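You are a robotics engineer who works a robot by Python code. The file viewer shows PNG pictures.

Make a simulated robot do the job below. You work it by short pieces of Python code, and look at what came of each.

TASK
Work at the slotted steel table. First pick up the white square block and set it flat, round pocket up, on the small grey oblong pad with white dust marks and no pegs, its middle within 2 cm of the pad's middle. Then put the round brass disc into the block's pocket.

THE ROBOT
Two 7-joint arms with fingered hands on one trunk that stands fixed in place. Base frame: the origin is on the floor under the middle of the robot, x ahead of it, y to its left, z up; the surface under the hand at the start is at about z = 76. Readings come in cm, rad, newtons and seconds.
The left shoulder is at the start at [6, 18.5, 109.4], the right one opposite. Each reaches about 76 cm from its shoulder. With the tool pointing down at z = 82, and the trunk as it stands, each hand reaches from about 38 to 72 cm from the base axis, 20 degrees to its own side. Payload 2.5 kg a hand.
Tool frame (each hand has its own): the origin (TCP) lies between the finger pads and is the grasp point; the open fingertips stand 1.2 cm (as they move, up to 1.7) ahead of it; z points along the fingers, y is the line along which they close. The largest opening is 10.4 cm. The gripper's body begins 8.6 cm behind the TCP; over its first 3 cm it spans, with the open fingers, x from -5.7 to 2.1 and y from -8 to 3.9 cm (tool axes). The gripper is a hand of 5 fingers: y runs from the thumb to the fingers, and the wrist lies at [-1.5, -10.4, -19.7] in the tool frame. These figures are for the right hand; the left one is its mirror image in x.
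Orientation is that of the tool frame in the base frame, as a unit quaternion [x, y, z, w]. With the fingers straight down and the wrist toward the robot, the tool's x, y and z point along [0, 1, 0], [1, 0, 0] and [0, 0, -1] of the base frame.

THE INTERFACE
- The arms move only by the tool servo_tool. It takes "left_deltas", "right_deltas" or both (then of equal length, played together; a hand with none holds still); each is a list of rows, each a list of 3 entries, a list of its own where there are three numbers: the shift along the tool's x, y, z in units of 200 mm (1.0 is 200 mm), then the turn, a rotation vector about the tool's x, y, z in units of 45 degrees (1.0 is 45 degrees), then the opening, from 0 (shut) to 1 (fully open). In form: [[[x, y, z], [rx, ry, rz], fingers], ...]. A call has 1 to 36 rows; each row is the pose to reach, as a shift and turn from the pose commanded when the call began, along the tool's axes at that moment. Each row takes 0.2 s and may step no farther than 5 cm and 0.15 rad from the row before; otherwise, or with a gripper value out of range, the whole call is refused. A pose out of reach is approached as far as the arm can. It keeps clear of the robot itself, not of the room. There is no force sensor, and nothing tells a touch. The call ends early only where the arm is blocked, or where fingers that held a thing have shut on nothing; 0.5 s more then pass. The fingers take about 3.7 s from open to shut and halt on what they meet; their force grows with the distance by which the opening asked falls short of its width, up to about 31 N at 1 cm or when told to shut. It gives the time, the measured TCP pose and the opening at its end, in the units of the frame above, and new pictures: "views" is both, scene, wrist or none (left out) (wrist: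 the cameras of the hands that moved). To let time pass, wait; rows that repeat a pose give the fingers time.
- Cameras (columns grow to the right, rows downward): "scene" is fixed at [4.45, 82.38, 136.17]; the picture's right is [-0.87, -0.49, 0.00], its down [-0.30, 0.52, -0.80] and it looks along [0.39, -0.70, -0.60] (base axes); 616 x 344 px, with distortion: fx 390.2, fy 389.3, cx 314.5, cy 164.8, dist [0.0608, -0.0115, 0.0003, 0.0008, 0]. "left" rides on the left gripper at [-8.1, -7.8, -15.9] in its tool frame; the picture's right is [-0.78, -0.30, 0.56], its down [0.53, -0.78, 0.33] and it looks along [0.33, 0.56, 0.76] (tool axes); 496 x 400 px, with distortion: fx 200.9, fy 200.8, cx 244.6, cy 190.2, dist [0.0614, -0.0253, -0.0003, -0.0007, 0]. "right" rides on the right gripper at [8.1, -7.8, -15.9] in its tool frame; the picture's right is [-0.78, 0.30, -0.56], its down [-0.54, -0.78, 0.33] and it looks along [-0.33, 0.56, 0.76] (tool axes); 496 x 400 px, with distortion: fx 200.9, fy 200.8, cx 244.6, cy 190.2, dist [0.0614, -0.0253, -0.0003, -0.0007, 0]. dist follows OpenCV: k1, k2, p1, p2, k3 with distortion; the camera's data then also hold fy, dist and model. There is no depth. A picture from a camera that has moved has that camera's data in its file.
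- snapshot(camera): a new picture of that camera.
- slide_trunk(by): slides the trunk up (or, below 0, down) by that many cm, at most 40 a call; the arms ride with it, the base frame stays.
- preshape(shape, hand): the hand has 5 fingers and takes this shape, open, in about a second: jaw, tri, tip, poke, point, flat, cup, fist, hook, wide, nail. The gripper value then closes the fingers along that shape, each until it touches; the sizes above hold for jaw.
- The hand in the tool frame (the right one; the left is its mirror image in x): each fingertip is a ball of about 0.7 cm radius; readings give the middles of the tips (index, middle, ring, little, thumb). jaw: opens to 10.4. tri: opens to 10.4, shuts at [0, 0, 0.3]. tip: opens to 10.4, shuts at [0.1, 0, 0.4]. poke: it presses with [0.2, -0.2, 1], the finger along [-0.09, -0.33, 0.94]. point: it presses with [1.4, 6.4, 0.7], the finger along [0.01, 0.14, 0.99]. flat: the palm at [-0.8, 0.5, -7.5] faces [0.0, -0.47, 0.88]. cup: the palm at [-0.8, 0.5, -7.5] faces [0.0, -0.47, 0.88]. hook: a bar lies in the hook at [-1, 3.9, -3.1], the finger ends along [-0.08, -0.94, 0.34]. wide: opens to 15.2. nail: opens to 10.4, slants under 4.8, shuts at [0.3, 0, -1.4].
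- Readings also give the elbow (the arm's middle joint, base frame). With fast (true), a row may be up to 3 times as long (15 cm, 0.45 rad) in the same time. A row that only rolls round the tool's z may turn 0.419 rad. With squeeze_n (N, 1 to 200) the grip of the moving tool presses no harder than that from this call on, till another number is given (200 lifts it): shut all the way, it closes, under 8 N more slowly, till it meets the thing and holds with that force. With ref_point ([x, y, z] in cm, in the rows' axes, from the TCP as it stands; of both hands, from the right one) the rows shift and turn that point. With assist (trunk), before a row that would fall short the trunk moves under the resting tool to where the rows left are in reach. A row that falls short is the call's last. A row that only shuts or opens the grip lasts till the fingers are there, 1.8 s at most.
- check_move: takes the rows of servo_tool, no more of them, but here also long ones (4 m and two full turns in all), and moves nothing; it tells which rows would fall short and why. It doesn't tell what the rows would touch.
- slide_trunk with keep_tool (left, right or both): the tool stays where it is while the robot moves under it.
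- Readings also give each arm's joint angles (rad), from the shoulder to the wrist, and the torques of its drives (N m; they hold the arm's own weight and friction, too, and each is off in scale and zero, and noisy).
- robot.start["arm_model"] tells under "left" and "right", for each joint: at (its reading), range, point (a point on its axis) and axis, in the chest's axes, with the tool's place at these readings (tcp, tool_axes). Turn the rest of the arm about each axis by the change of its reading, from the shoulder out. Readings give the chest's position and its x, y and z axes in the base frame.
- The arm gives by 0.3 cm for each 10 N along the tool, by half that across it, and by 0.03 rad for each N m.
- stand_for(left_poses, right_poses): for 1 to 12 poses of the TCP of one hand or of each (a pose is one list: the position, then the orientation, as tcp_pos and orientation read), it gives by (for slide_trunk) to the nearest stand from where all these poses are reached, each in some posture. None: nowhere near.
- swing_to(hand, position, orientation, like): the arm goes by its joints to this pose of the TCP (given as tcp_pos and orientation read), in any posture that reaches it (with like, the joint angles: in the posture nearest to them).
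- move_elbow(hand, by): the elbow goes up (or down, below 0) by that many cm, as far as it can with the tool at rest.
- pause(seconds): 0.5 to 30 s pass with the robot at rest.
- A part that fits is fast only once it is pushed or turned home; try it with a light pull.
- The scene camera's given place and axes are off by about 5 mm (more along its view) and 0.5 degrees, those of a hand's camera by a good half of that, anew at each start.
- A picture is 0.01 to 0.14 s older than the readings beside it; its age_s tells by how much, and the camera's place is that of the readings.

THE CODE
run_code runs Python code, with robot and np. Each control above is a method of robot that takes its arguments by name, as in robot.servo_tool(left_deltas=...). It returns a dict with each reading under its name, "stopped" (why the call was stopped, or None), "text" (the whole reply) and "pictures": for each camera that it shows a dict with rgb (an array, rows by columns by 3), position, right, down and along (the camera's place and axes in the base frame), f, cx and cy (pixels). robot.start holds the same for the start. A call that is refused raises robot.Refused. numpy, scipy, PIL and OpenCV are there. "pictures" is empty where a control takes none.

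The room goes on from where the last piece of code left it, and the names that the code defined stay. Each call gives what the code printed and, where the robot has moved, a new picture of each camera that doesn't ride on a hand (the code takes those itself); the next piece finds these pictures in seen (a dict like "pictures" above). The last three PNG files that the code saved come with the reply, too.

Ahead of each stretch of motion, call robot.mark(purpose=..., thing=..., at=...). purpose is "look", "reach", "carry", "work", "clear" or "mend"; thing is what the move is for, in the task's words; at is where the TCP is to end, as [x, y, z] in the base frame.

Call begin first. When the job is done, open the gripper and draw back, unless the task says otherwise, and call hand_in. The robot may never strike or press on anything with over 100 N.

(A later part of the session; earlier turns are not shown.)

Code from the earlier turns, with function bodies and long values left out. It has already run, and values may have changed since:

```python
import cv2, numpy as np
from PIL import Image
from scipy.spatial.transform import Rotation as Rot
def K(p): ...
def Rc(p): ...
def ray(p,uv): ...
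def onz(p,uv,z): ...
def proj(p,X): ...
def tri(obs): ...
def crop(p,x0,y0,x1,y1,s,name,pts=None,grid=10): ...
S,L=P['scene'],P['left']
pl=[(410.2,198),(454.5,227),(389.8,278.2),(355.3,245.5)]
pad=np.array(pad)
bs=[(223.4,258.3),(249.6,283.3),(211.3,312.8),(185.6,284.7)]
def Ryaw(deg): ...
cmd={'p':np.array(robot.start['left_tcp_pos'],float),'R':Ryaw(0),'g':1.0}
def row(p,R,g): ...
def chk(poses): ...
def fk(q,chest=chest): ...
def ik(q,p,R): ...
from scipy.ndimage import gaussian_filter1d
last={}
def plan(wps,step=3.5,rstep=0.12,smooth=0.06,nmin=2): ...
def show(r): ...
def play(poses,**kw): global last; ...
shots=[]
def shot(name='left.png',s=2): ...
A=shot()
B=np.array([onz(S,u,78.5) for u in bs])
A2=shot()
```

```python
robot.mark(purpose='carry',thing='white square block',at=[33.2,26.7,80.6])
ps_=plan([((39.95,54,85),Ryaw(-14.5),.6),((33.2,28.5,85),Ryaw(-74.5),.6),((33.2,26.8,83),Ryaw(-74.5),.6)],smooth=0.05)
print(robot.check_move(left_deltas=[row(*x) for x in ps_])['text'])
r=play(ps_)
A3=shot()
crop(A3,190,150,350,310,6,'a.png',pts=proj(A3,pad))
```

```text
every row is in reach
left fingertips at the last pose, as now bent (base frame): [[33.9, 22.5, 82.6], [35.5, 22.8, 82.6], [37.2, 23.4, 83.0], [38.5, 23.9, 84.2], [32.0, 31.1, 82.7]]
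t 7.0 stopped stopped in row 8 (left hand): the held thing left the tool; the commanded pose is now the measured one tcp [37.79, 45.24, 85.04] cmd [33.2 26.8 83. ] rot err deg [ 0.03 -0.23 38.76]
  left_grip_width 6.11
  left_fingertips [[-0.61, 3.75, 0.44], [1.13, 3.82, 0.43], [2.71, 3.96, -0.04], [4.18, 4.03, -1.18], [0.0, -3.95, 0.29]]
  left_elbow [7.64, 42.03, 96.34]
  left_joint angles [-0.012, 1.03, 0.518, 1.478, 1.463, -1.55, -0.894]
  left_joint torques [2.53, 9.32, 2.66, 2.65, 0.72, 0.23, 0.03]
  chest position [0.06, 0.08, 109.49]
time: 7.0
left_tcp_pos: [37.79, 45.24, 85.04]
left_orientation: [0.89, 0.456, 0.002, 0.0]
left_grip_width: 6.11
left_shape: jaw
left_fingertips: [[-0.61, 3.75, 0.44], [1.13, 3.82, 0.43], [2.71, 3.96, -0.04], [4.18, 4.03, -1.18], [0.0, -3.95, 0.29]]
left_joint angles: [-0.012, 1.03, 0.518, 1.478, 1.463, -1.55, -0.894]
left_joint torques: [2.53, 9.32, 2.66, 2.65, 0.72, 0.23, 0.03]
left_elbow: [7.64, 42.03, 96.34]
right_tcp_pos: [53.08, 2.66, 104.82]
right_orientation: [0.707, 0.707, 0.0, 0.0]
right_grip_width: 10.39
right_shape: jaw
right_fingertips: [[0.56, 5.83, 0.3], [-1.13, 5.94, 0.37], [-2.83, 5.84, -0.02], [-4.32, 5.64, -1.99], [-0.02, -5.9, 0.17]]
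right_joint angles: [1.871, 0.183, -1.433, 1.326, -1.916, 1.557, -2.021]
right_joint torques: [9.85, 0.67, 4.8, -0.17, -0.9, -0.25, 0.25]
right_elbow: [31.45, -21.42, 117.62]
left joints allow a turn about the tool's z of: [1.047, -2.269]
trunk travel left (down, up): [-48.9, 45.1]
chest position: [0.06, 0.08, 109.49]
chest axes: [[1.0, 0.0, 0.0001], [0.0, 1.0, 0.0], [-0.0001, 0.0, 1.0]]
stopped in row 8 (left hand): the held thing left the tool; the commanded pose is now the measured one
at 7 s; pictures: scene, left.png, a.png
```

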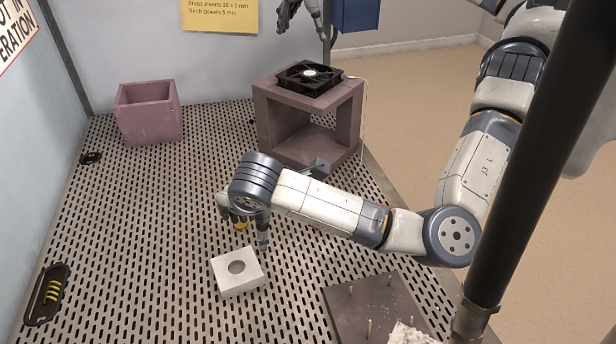

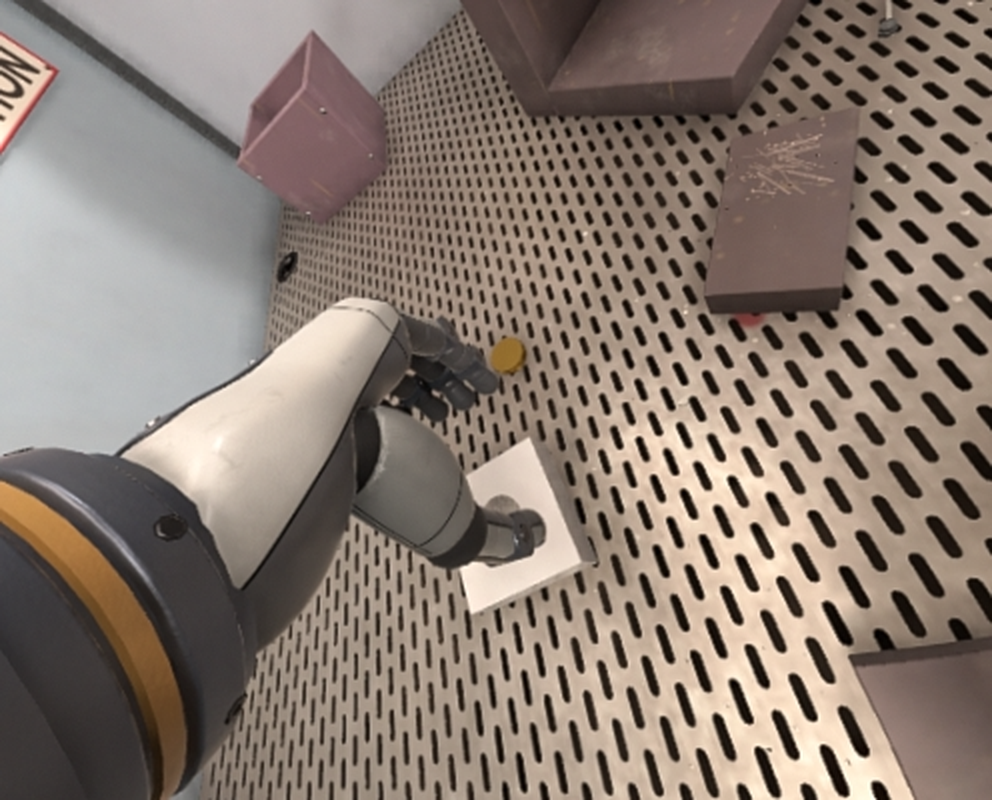

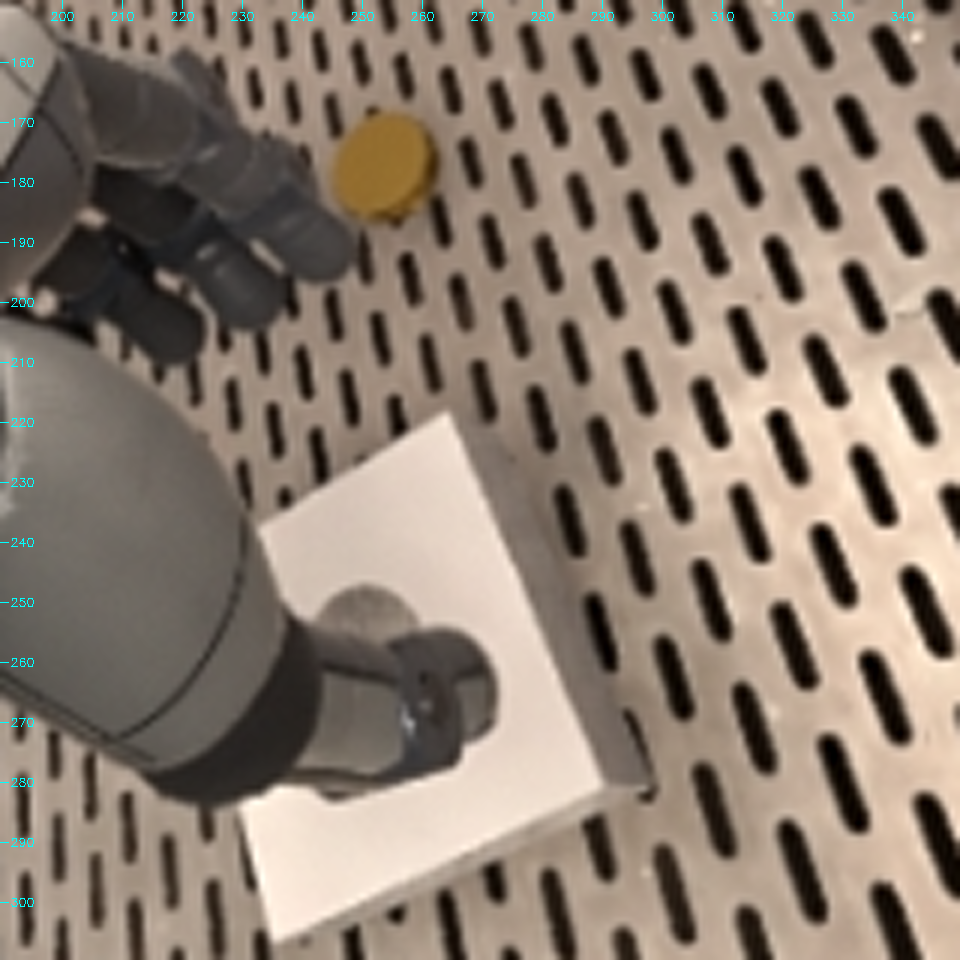

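```python
def sync(r):
    cmd['p']=np.array(r['left_tcp_pos'],float);cmd['R']=Rot.from_quat(r['left_orientation']).as_matrix()
sync(last)
S2=seen['scene']
crop(A2,180,150,330,300,6,'a.png',pts=proj(A2,A2['tcp']+A2['tips']@Rot.from_quat(A2['quat']).as_matrix().T))
crop(S2,200,205,290,310,9,'b.png')
def discblob(p,box):
    x0,y0,x1,y1=box;im=p['rgb'][y0:y1,x0:x1].astype(float)
    m=((im[...,0]-im[...,2])/(im.sum(2)+20))>0.2
    yy,xx=np.nonzero(m);return (xx.mean()+x0,yy.mean()+y0)
dobs=[(L,discblob(L,(275,190,305,222))),(A,discblob(A,(310,105,350,140))),(A2,discblob(A2,(295,70,340,110))),(A3,discblob(A3,(240,160,270,195)))]
print([d[1] for d in dobs],tri(dobs))
print([onz(A3,u,78.5) for u in [(264.3,218),(290.3,281),(235.3,307)]])
```

```text
[(np.float64(290.2202380952381), np.float64(206.5654761904762)), (np.float64(329.7602339181287), np.float64(122.43469785575049)), (np.float64(318.3005780346821), np.float64(90.33236994219654)), (np.float64(254.65703971119135), np.float64(177.25270758122744))] (array([46.94, 39.17, 76.23]), [0.18203449762006865, 0.16208219930851384, 0.11711385263657693, 0.2336047394968477])
[array([40.28, 43.94, 78.5 ]), array([33.93, 48.48, 78.5 ]), array([38.37, 54.79, 78.5 ])]
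at 7 s; pictures: a.png, b.png
```

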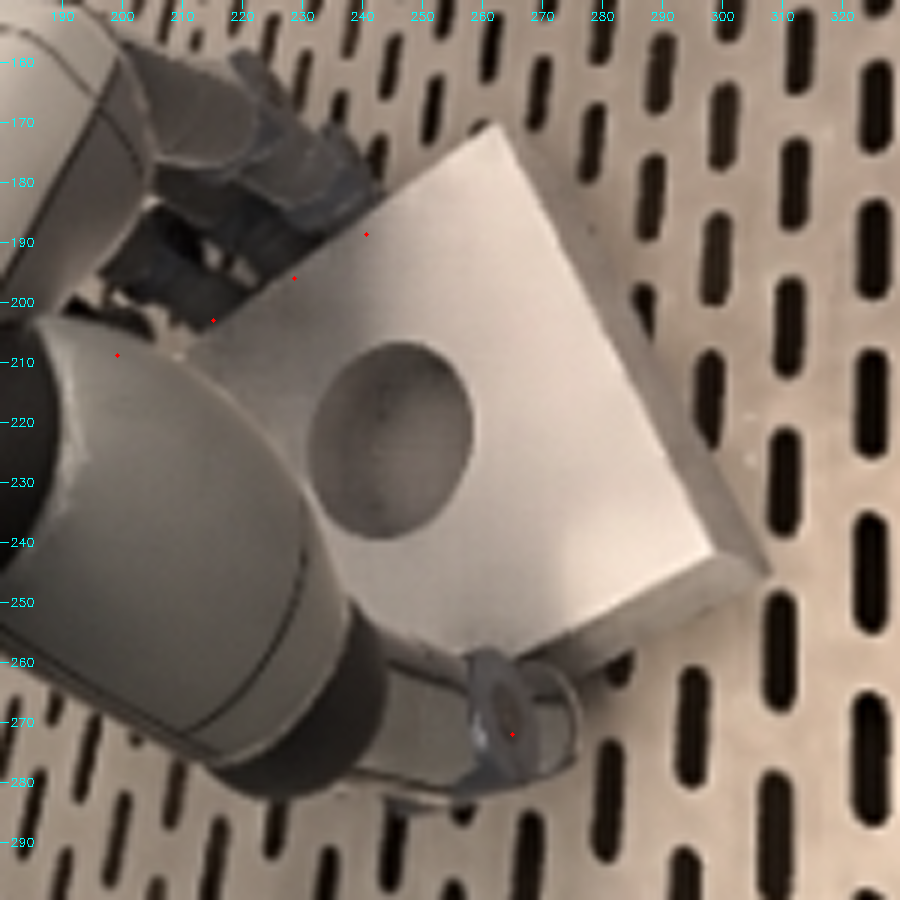

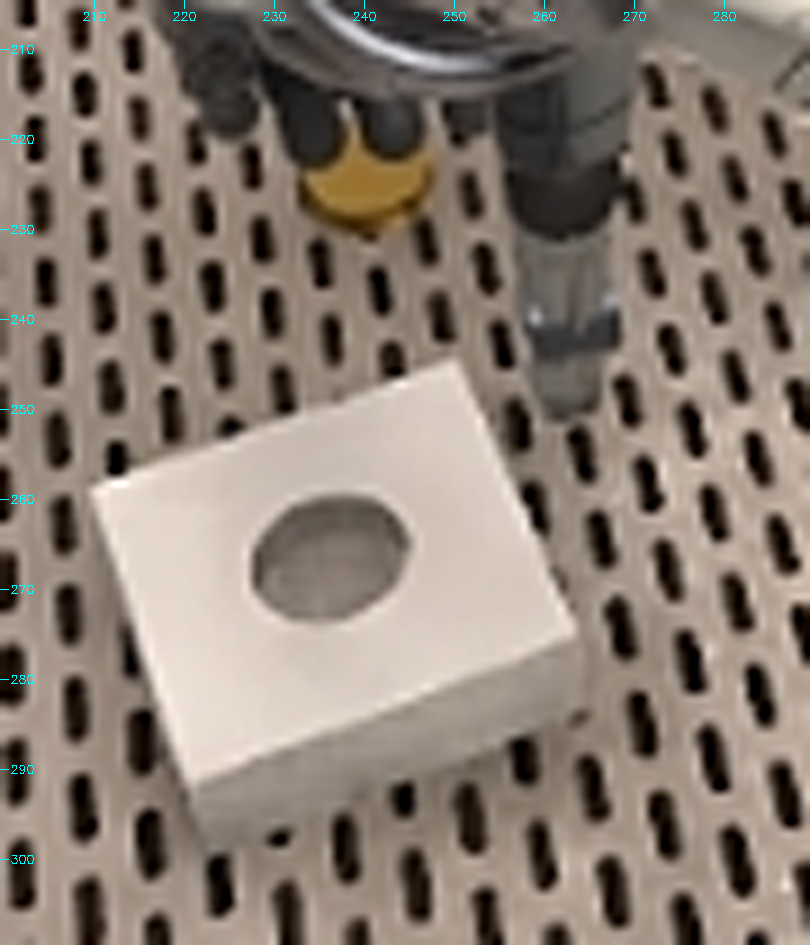

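```python
b2=[(250.3,244.3),(263.8,274.7),(221,291.7),(209.4,258.8)]
for z in (78.2,78.5):
    B2=np.array([onz(S2,u,z) for u in b2]);print(B2,B2.mean(0),[round(np.degrees(np.arctan2(*(B2[i]-B2[i-1])[[1,0]])),1) for i in range(4)])
    C=np.array([onz(A3,u,z) for u in [(264.3,218),(290.3,281),(235.3,307)]]);print((C[0]+C[2])/2,np.degrees(np.arctan2(*(C[0]-C[1])[[1,0]])),np.degrees(np.arctan2(*(C[2]-C[1])[[1,0]])))
print(tri([(A,(273.5,234.5)),(A2,(244.7,223))]))
for a,b in zip(b2,[(264.3,218),(290.3,281),(235.3,307)]): print(tri([(S2,a),(A3,b)]))
print(proj(A3,A3['tcp']+A3['tips']@Rot.from_quat(A3['quat']).as_matrix().T))
crop(A3,335,40,445,170,8,'a.png',pts=proj(A3,pad))
```

```text
[[40.63 43.83 78.2 ]
 [34.19 48.35 78.2 ]
 [38.53 54.79 78.2 ]
 [45.11 50.37 78.2 ]] [39.62 49.33 78.2 ] [np.float64(-124.4), np.float64(144.9), np.float64(56.0), np.float64(-33.9)]
[39.5  49.44 78.2 ] -35.5630290904054 54.840553122241
[[40.44 44.03 78.5 ]
 [34.04 48.53 78.5 ]
 [38.36 54.93 78.5 ]
 [44.9  50.53 78.5 ]] [39.43 49.51 78.5 ] [np.float64(-124.4), np.float64(144.9), np.float64(56.0), np.float64(-33.9)]
[39.33 49.36 78.5 ] -35.563029090405394 54.84055312224103
(array([40.07, 53.91, 78.52]), [0.09720546896793353, 0.0972054689679532])
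(array([40.47, 43.94, 78.33]), [0.06911429038281648, 0.06911429038283619])
(array([34.  , 48.5 , 78.45]), [0.05640566079181846, 0.056405660791817115])
(array([38.45, 54.86, 78.36]), [0.004013436954505005, 0.004013436954508069])
[[240.99 192.86]
 [228.58 200.68]
 [214.99 205.77]
 [198.03 209.27]
 [260.1  266.72]]
at 7 s; pictures: a.png
```

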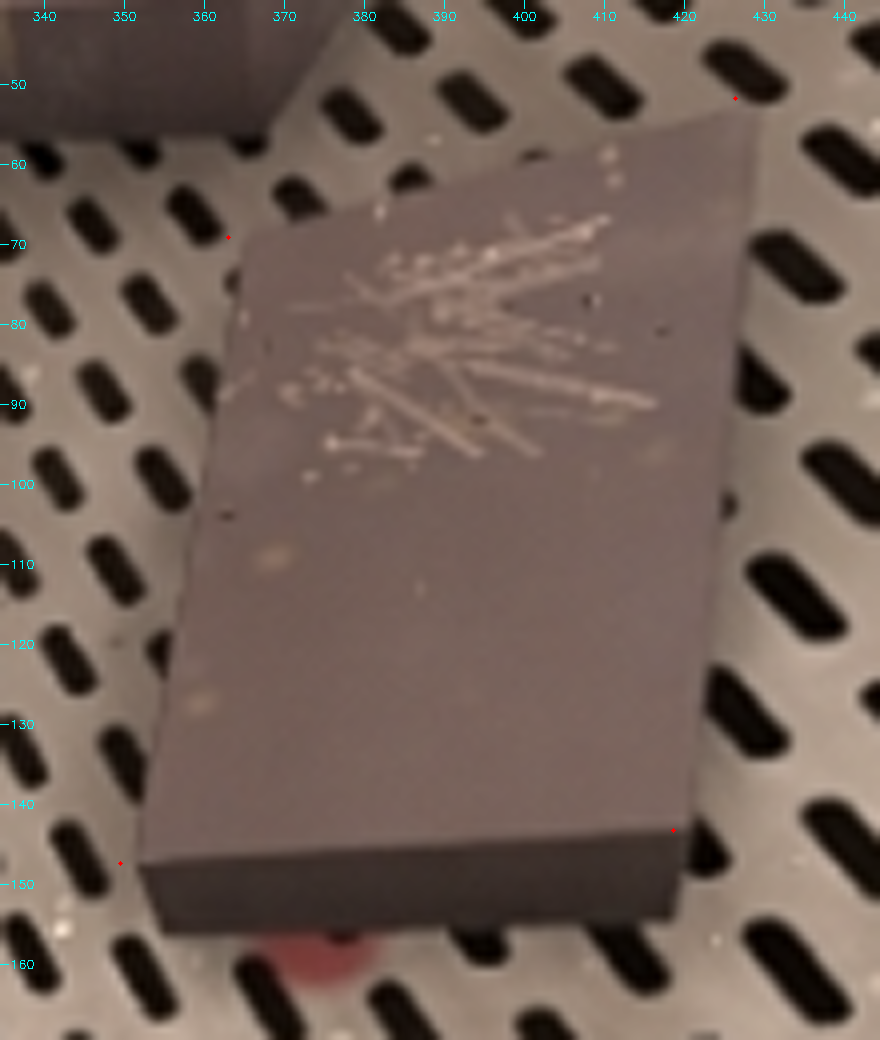

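```python
robot.mark(purpose='mend',thing='white square block',at=[39.45,49.42,77.2])
Rb=Ryaw(-34.8)
r=play(plan([((39.45,49.42,81.5),Rb,1)],step=1.2))
A4=shot('a.png')
print(proj(A4,B2))
```

```text
t 8.8 stopped None tcp [39.35, 49.29, 81.34] cmd [39.45 49.42 81.5 ] rot err deg [-0.    0.   -0.02]
  left_grip_width 10.21
  left_fingertips [[-0.61, 5.61, 0.38], [1.14, 5.91, 0.36], [2.71, 6.03, -0.01], [4.25, 5.74, -1.98], [-0.16, -6.02, 0.19]]
  left_elbow [10.28, 41.97, 96.88]
  left_joint angles [0.187, 1.045, 0.323, 1.154, 1.45, -1.491, -1.1]
  left_joint torques [3.21, 9.1, 2.77, 3.34, 0.74, 0.25, 0.02]
  chest position [0.06, 0.08, 109.49]
[[276.83 184.53]
 [310.31 251.27]
 [243.79 285.19]
 [224.57 219.15]]
at 9 s; pictures: scene, a.png
```

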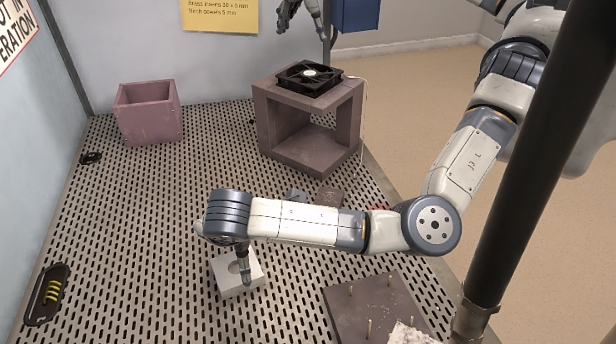

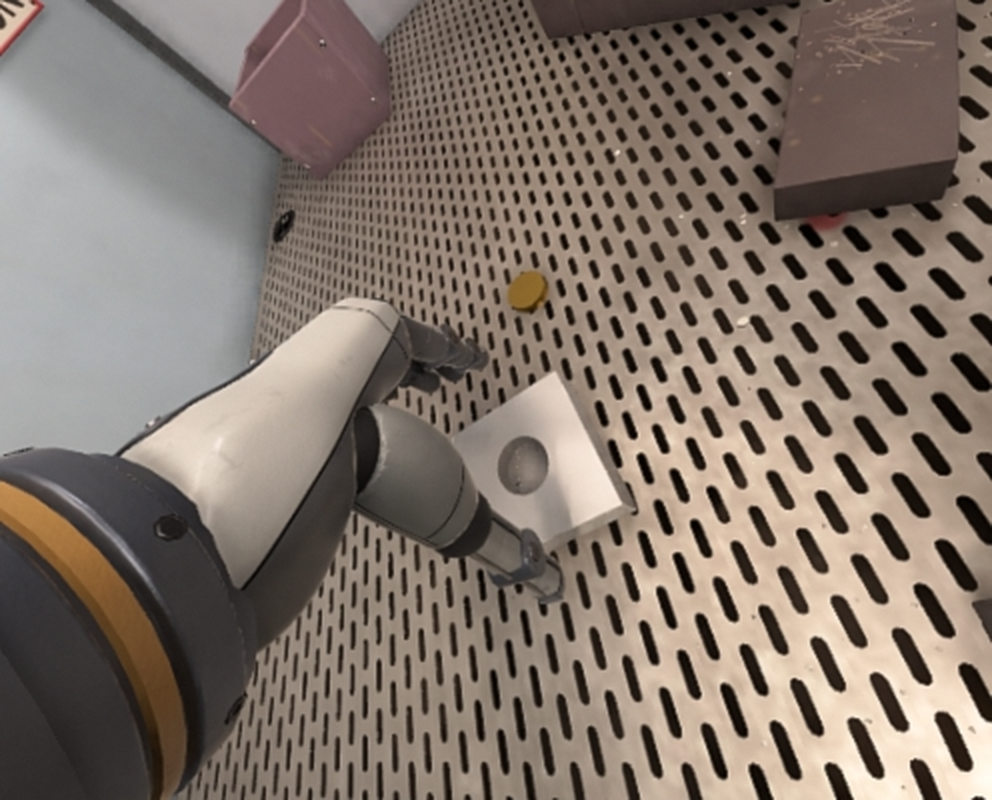

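```python
print(onz(A4,(261.5,232.5),78.45))
pg=(39.5,49.5,77.3)
r=play(plan([(pg,Rb,1)],step=2)+[(pg,Rb,0.0)],squeeze_n=200)
A5=shot()
crop(A5,180,150,330,300,6,'a.png',pts=proj(A5,A5['tcp']+A5['tips']@Rot.from_quat(A5['quat']).as_matrix().T))
```

```text
[39.37 49.47 78.45]
t 12.0 stopped None tcp [39.36, 49.6, 77.17] cmd [39.5 49.5 77.3] rot err deg [-0.05 -0.15  0.08]
  left_grip_width 8.84
  left_fingertips [[-0.5, 4.79, 0.57], [1.09, 4.1, 0.38], [2.9, 4.15, 0.03], [4.34, 4.34, -1.28], [-0.1, -4.83, 0.5]]
  left_elbow [10.78, 41.22, 95.62]
  left_joint angles [0.194, 0.986, 0.29, 1.061, 1.424, -1.426, -1.201]
  left_joint torques [2.36, 8.23, 2.2, 2.74, 0.68, 0.13, -0.02]
  chest position [0.05, 0.07, 109.49]
at 12 s; pictures: scene, left.png, a.png
```

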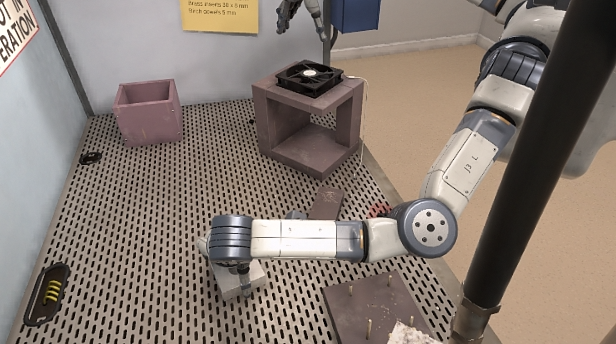

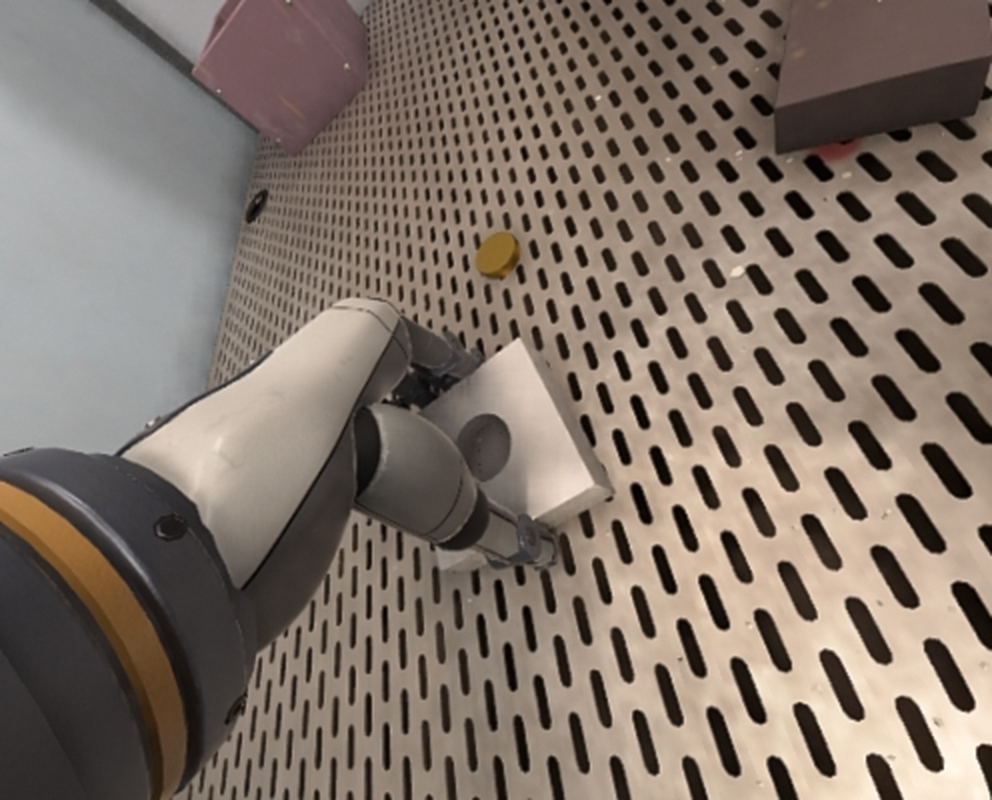

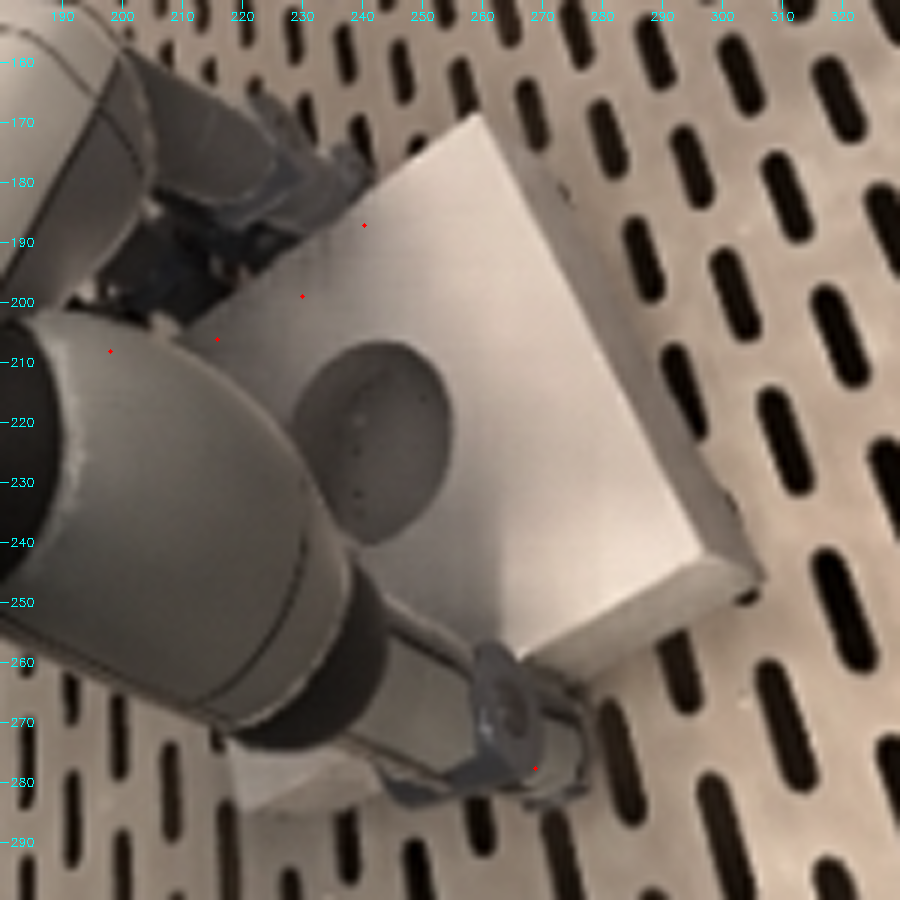

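```python
def intool(p,X): return (np.array(X)-p['tcp'])@Rot.from_quat(p['quat']).as_matrix()
print([intool(A5,onz(A5,u,78.45)) for u in [(259,168.5),(296.3,242),(219.5,285)]])
print([intool(A2,onz(A2,u,78.45)) for u in [(262.5,170),(298.5,241.3)]])
pg2=(39.5,49.5,77.6)
r=play([(pg2,Rb,0.0),(pg2,Rb,0.0)])
A6=shot()
crop(A6,180,150,330,300,6,'a.png',pts=proj(A6,A6['tcp']+A6['tips']@Rot.from_quat(A6['quat']).as_matrix().T))
```

```text
[array([-3.87,  3.9 , -1.27]), array([-4.06, -3.81, -1.29]), array([ 3.66, -4.  , -1.29])]
[array([-3.95,  4.12, -0.41]), array([-4.07, -3.64, -0.39])]
t 13.0 stopped None tcp [39.35, 49.53, 77.41] cmd [39.5 49.5 77.6] rot err deg [ 0.    0.   -0.02]
  left_grip_width 8.67
  left_fingertips [[-0.72, 4.42, 0.62], [1.09, 4.21, 0.41], [2.9, 4.15, 0.03], [4.2, 4.35, -1.32], [0.02, -4.75, 0.55]]
  left_elbow [10.67, 41.59, 95.58]
  left_joint angles [0.194, 0.99, 0.29, 1.066, 1.424, -1.429, -1.192]
  left_joint torques [3.45, 10.67, 2.58, 3.9, 0.92, 0.17, 0.07]
  chest position [0.07, 0.09, 109.49]
at 13 s; pictures: scene, left.png, a.png
```

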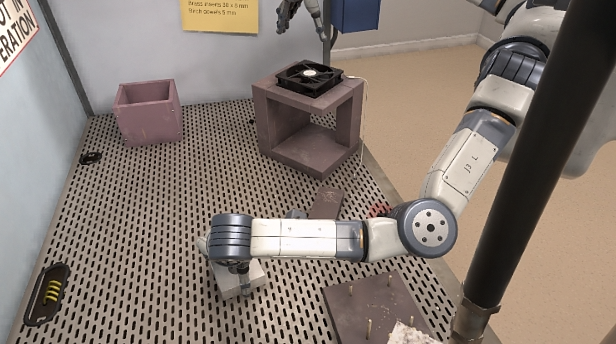

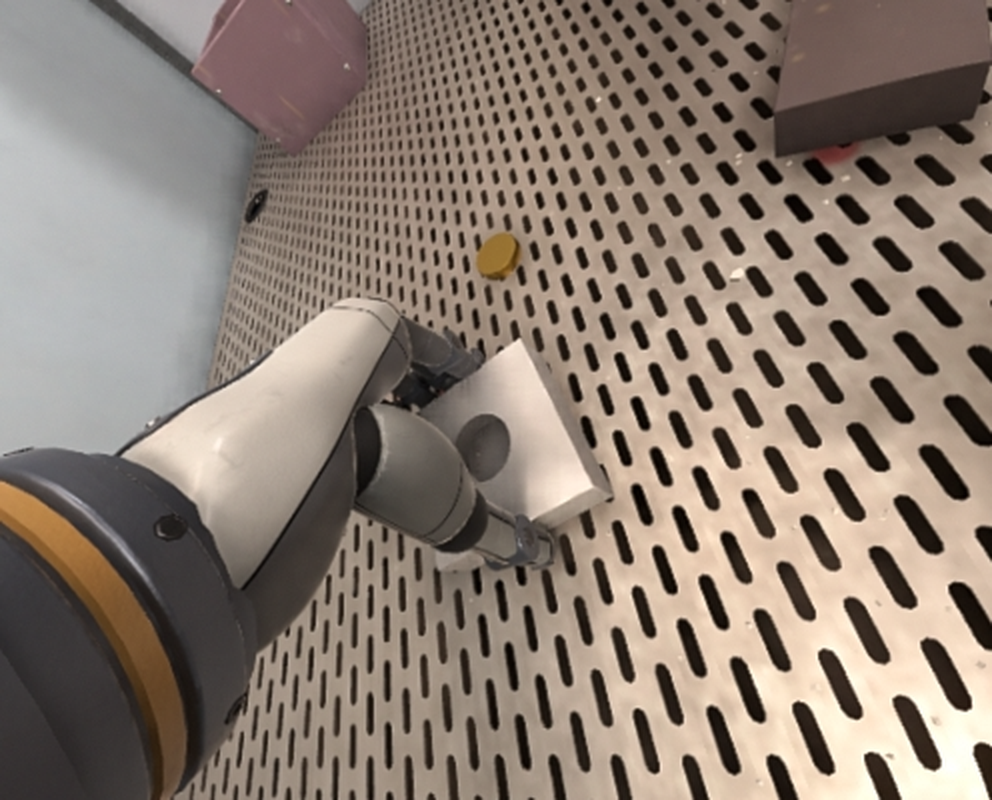

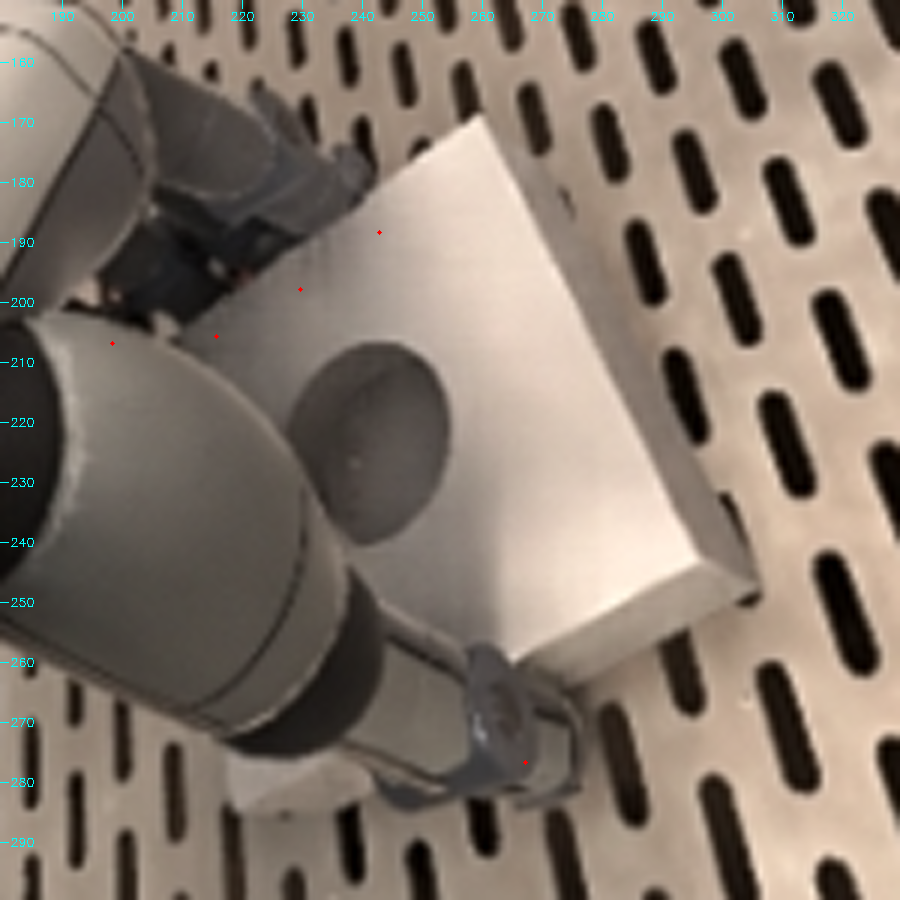

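```python
robot.mark(purpose='carry',thing='white square block',at=[33.2,26.7,79.8])
r=play(plan([((39.3,48.8,82.2),Rb,0)],step=1.5))
A7=shot()
crop(A7,180,150,330,300,6,'a.png',pts=proj(A7,A7['tcp']+A7['tips']@Rot.from_quat(A7['quat']).as_matrix().T))
```

```text
t 14.5 stopped None tcp [39.12, 48.76, 82.17] cmd [39.3 48.8 82.2] rot err deg [ 0.    0.   -0.02]
  left_grip_width 8.67
  left_fingertips [[-0.72, 4.42, 0.62], [1.09, 4.21, 0.41], [2.71, 4.18, 0.0], [4.2, 4.35, -1.32], [0.02, -4.75, 0.55]]
  left_elbow [10.07, 42.19, 96.71]
  left_joint angles [0.155, 1.047, 0.354, 1.203, 1.452, -1.501, -1.065]
  left_joint torques [2.67, 10.68, 2.97, 3.78, 0.95, 0.23, 0.01]
  chest position [0.07, 0.09, 109.49]
at 15 s; pictures: scene, left.png, a.png
```

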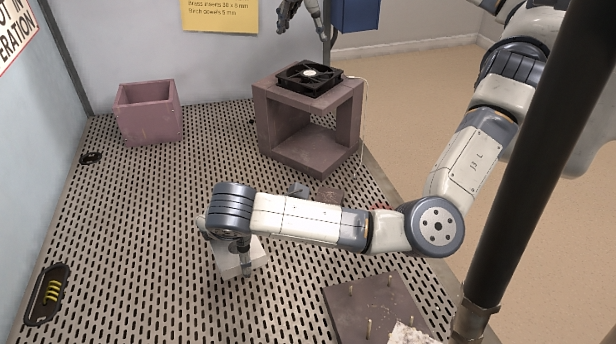

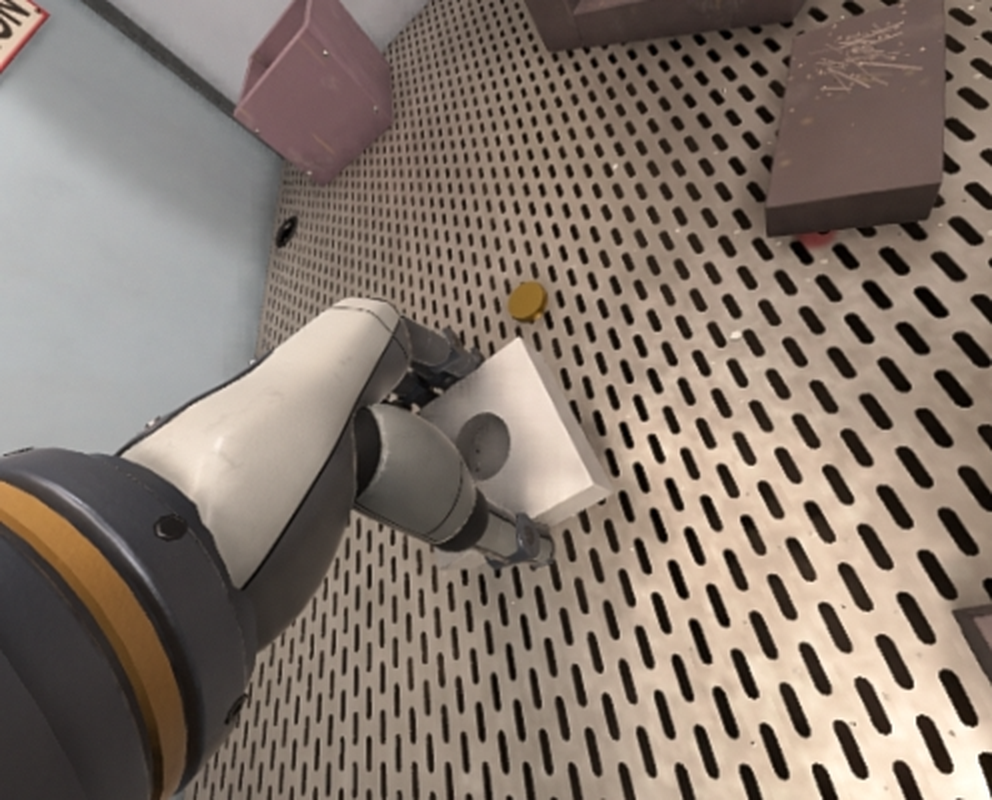

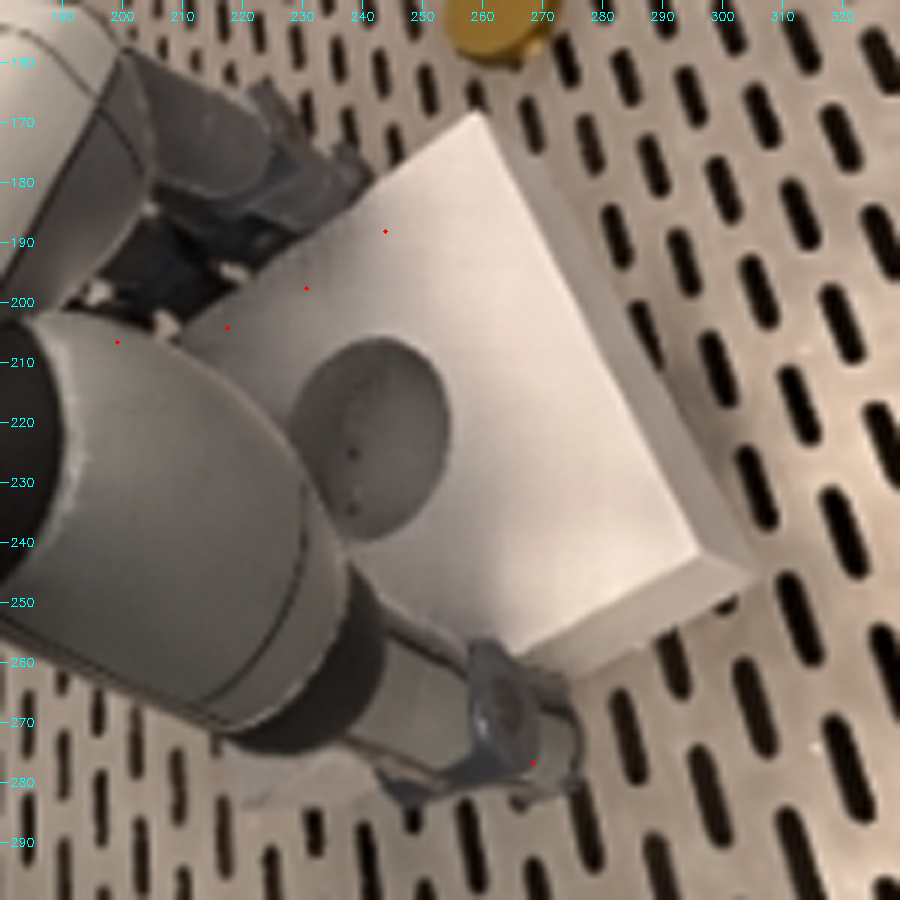

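```python
r=robot.snapshot(camera='left');print(r['text'][:400]);print([intool(p,p['position']) for p in shots])
crop(A7,370,0,490,130,7,'a.png',pts=proj(A7,pad))
crop(A6,376,0,496,100,7,'b.png',pts=proj(A6,pad))
```

```text
taken
[array([ -8.  ,  -8.02, -15.9 ]), array([ -8.17,  -8.04, -15.97]), array([ -8.3 ,  -8.05, -15.83]), array([ -8.08,  -8.03, -16.08]), array([ -8.09,  -7.98, -16.01]), array([ -8.09,  -8.03, -15.97]), array([ -7.96,  -7.98, -15.94])]
at 15 s; pictures: a.png, b.png
```

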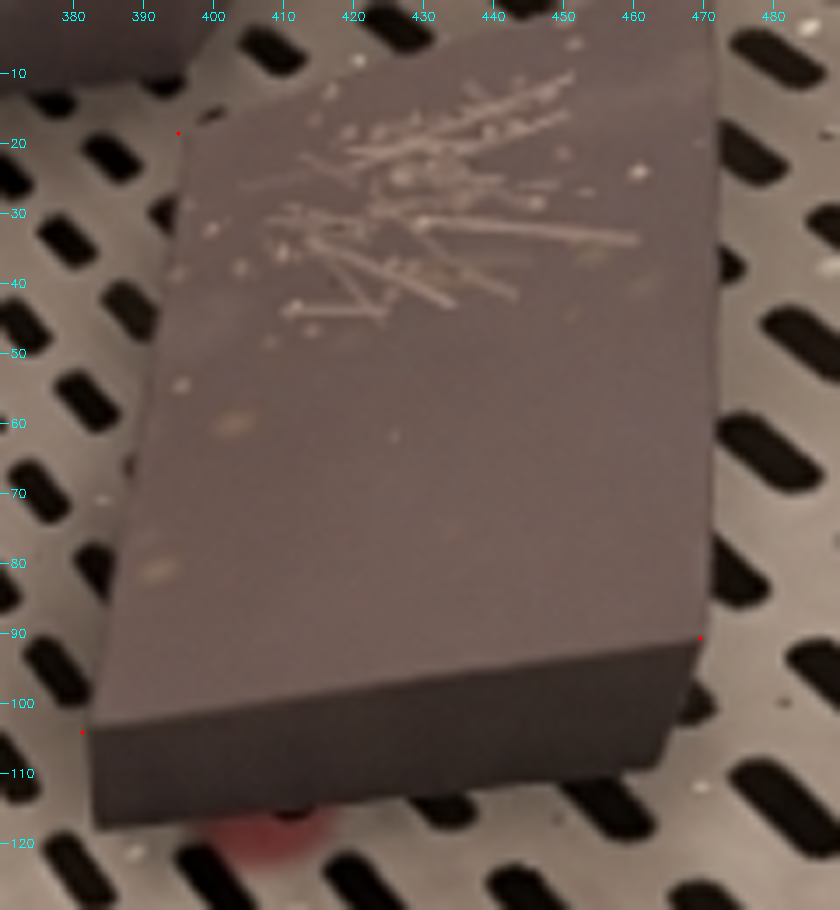

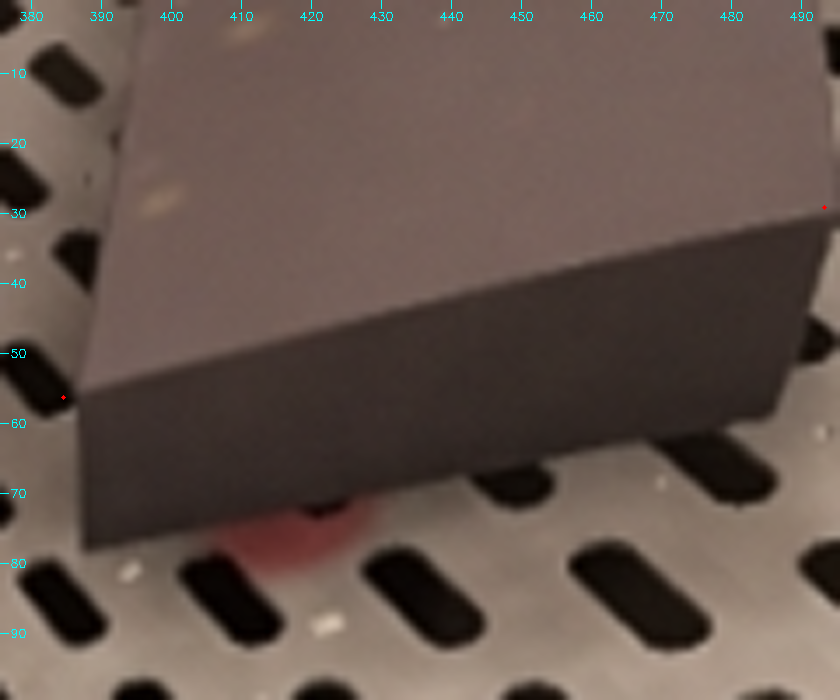

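```python
print('top1',tri([(L,pl[3]),(A3,(351.8,147.3)),(A7,(382.3,103.5)),(A6,(386.5,55.7))]))
print('top2',tri([(L,pl[2]),(A3,(420.8,142.8)),(A7,(470,90.5)),(A6,(494.5,29.7))]))
print('bot1',tri([(A3,(354.8,156.2)),(A7,(383,118)),(A6,(387.3,78.3))]))
print('bot2',tri([(A3,(418.5,154.3)),(A7,(463.7,108.8)),(A6,(486,58.7))]))
for zz in (75.8,76): print(onz(A6,(387.3,78.3),zz),onz(A6,(486,58.7),zz))
Rp=Ryaw(-74.7)
ps_=plan([((33.3,28.5,82.4),Rp,0),((33.25,26.75,81.3),Rp,0)],step=2.5,rstep=0.09,smooth=0.04)
print(robot.check_move(left_deltas=[row(*x) for x in ps_])['text'])
r=play(ps_)
A8=shot()
```

```text
top1 (array([34.5 , 32.41, 78.49]), [0.19175092771659213, 0.14912761248336256, 0.024989762359516374, 0.0470014654001657])
top2 (array([29.01, 31.  , 78.62]), [0.16658707256336025, 0.13205873188745162, 0.013150340660047404, 0.06424914555648455])
bot1 (array([34.55, 32.18, 75.86]), [0.05902926701511494, 0.06628002216676332, 0.011933129146045014])
bot2 (array([28.96, 30.76, 76.02]), [0.014427229345673883, 0.03893248625414908, 0.02574114907276887])
[34.57 32.11 75.8 ] [28.94 30.57 75.8 ]
[34.5  32.29 76.  ] [28.94 30.76 76.  ]
every row is in reach
left fingertips at the last pose, as now bent (base frame): [[33.7, 22.3, 80.6], [35.3, 23.0, 80.8], [36.9, 23.4, 81.2], [38.3, 23.7, 82.5], [31.9, 31.3, 80.7]]
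t 17.6 stopped None tcp [33.2, 26.7, 81.22] cmd [33.25 26.75 81.3 ] rot err deg [-0.11 -0.02  0.21]
  left_grip_width 8.61
  left_fingertips [[-0.48, 4.42, 0.66], [1.09, 4.21, 0.41], [2.81, 4.18, 0.1], [4.2, 4.35, -1.32], [0.02, -4.75, 0.55]]
  left_elbow [7.04, 39.73, 92.48]
  left_joint angles [-0.038, 0.885, 0.227, 1.951, 1.536, -1.621, -1.011]
  left_joint torques [2.14, 5.5, 2.86, 2.49, 0.82, 0.3, 0.0]
  chest position [0.07, 0.08, 109.49]
at 18 s; pictures: scene, left.png
```

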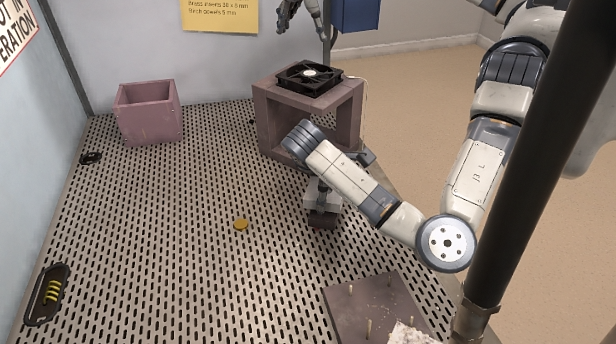

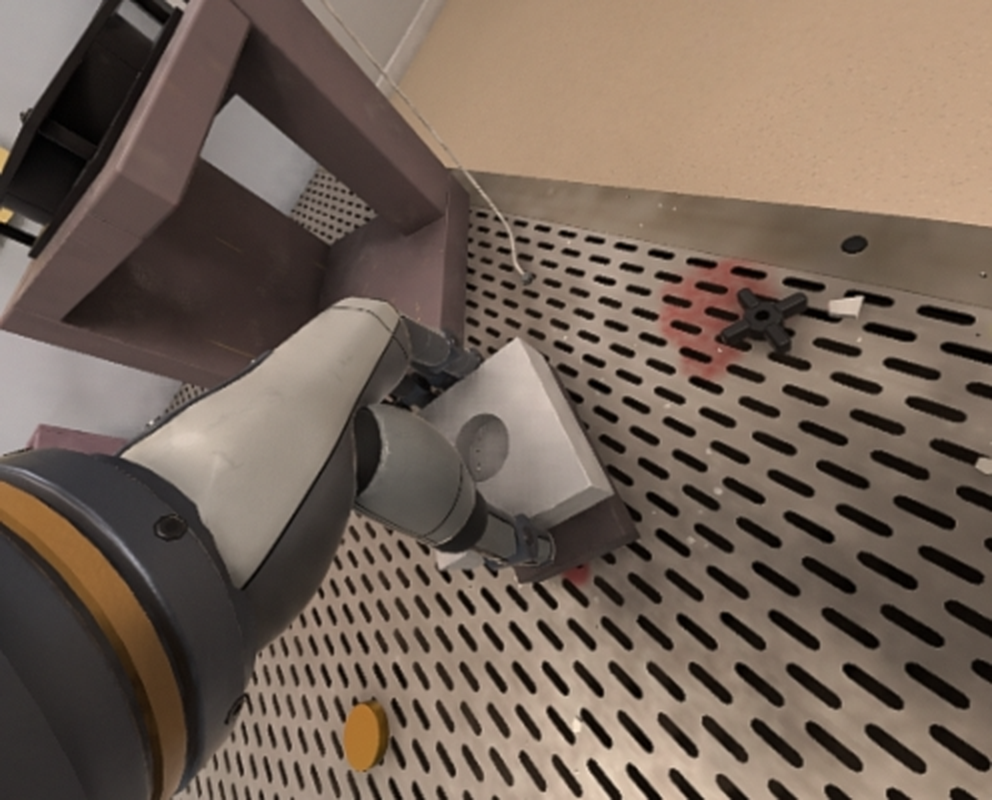

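```python
pp=(33.25,26.75,79.95)
r=play(plan([(pp,Rp,0)],step=0.7))
A9=shot('a.png')
robot.mark(purpose='clear',thing='white square block',at=[34,29,86])
r=play([(pp,Rp,0.97)])
A10=shot('b.png')
```

```text
t 18.6 stopped None tcp [33.2, 26.73, 79.9] cmd [33.25 26.75 79.95] rot err deg [-0.11 -0.02  0.21]
  left_grip_width 8.61
  left_fingertips [[-0.5, 4.28, 0.69], [1.14, 4.11, 0.4], [2.81, 4.18, 0.1], [4.2, 4.35, -1.32], [0.06, -4.65, 0.37]]
  left_elbow [6.86, 39.66, 92.15]
  left_joint angles [-0.059, 0.869, 0.215, 1.937, 1.513, -1.599, -1.038]
  left_joint torques [2.1, 5.78, 2.56, 2.73, 0.82, 0.3, -0.01]
  chest position [0.07, 0.09, 109.49]
t 19.7 stopped None tcp [33.21, 26.73, 79.91] cmd [33.25 26.75 79.95] rot err deg [-0.11 -0.02  0.21]
  left_grip_width 9.68
  left_fingertips [[-0.61, 5.72, 0.3], [1.09, 5.69, 0.43], [2.75, 5.82, 0.03], [4.3, 5.46, -1.73], [-0.01, -5.82, 0.14]]
  left_elbow [6.86, 39.66, 92.15]
  left_joint angles [-0.059, 0.869, 0.215, 1.936, 1.513, -1.599, -1.038]
  left_joint torques [2.2, 6.17, 2.65, 2.61, 0.71, 0.22, 0.05]
  chest position [0.06, 0.08, 109.49]
at 20 s; pictures: scene, a.png, b.png
```

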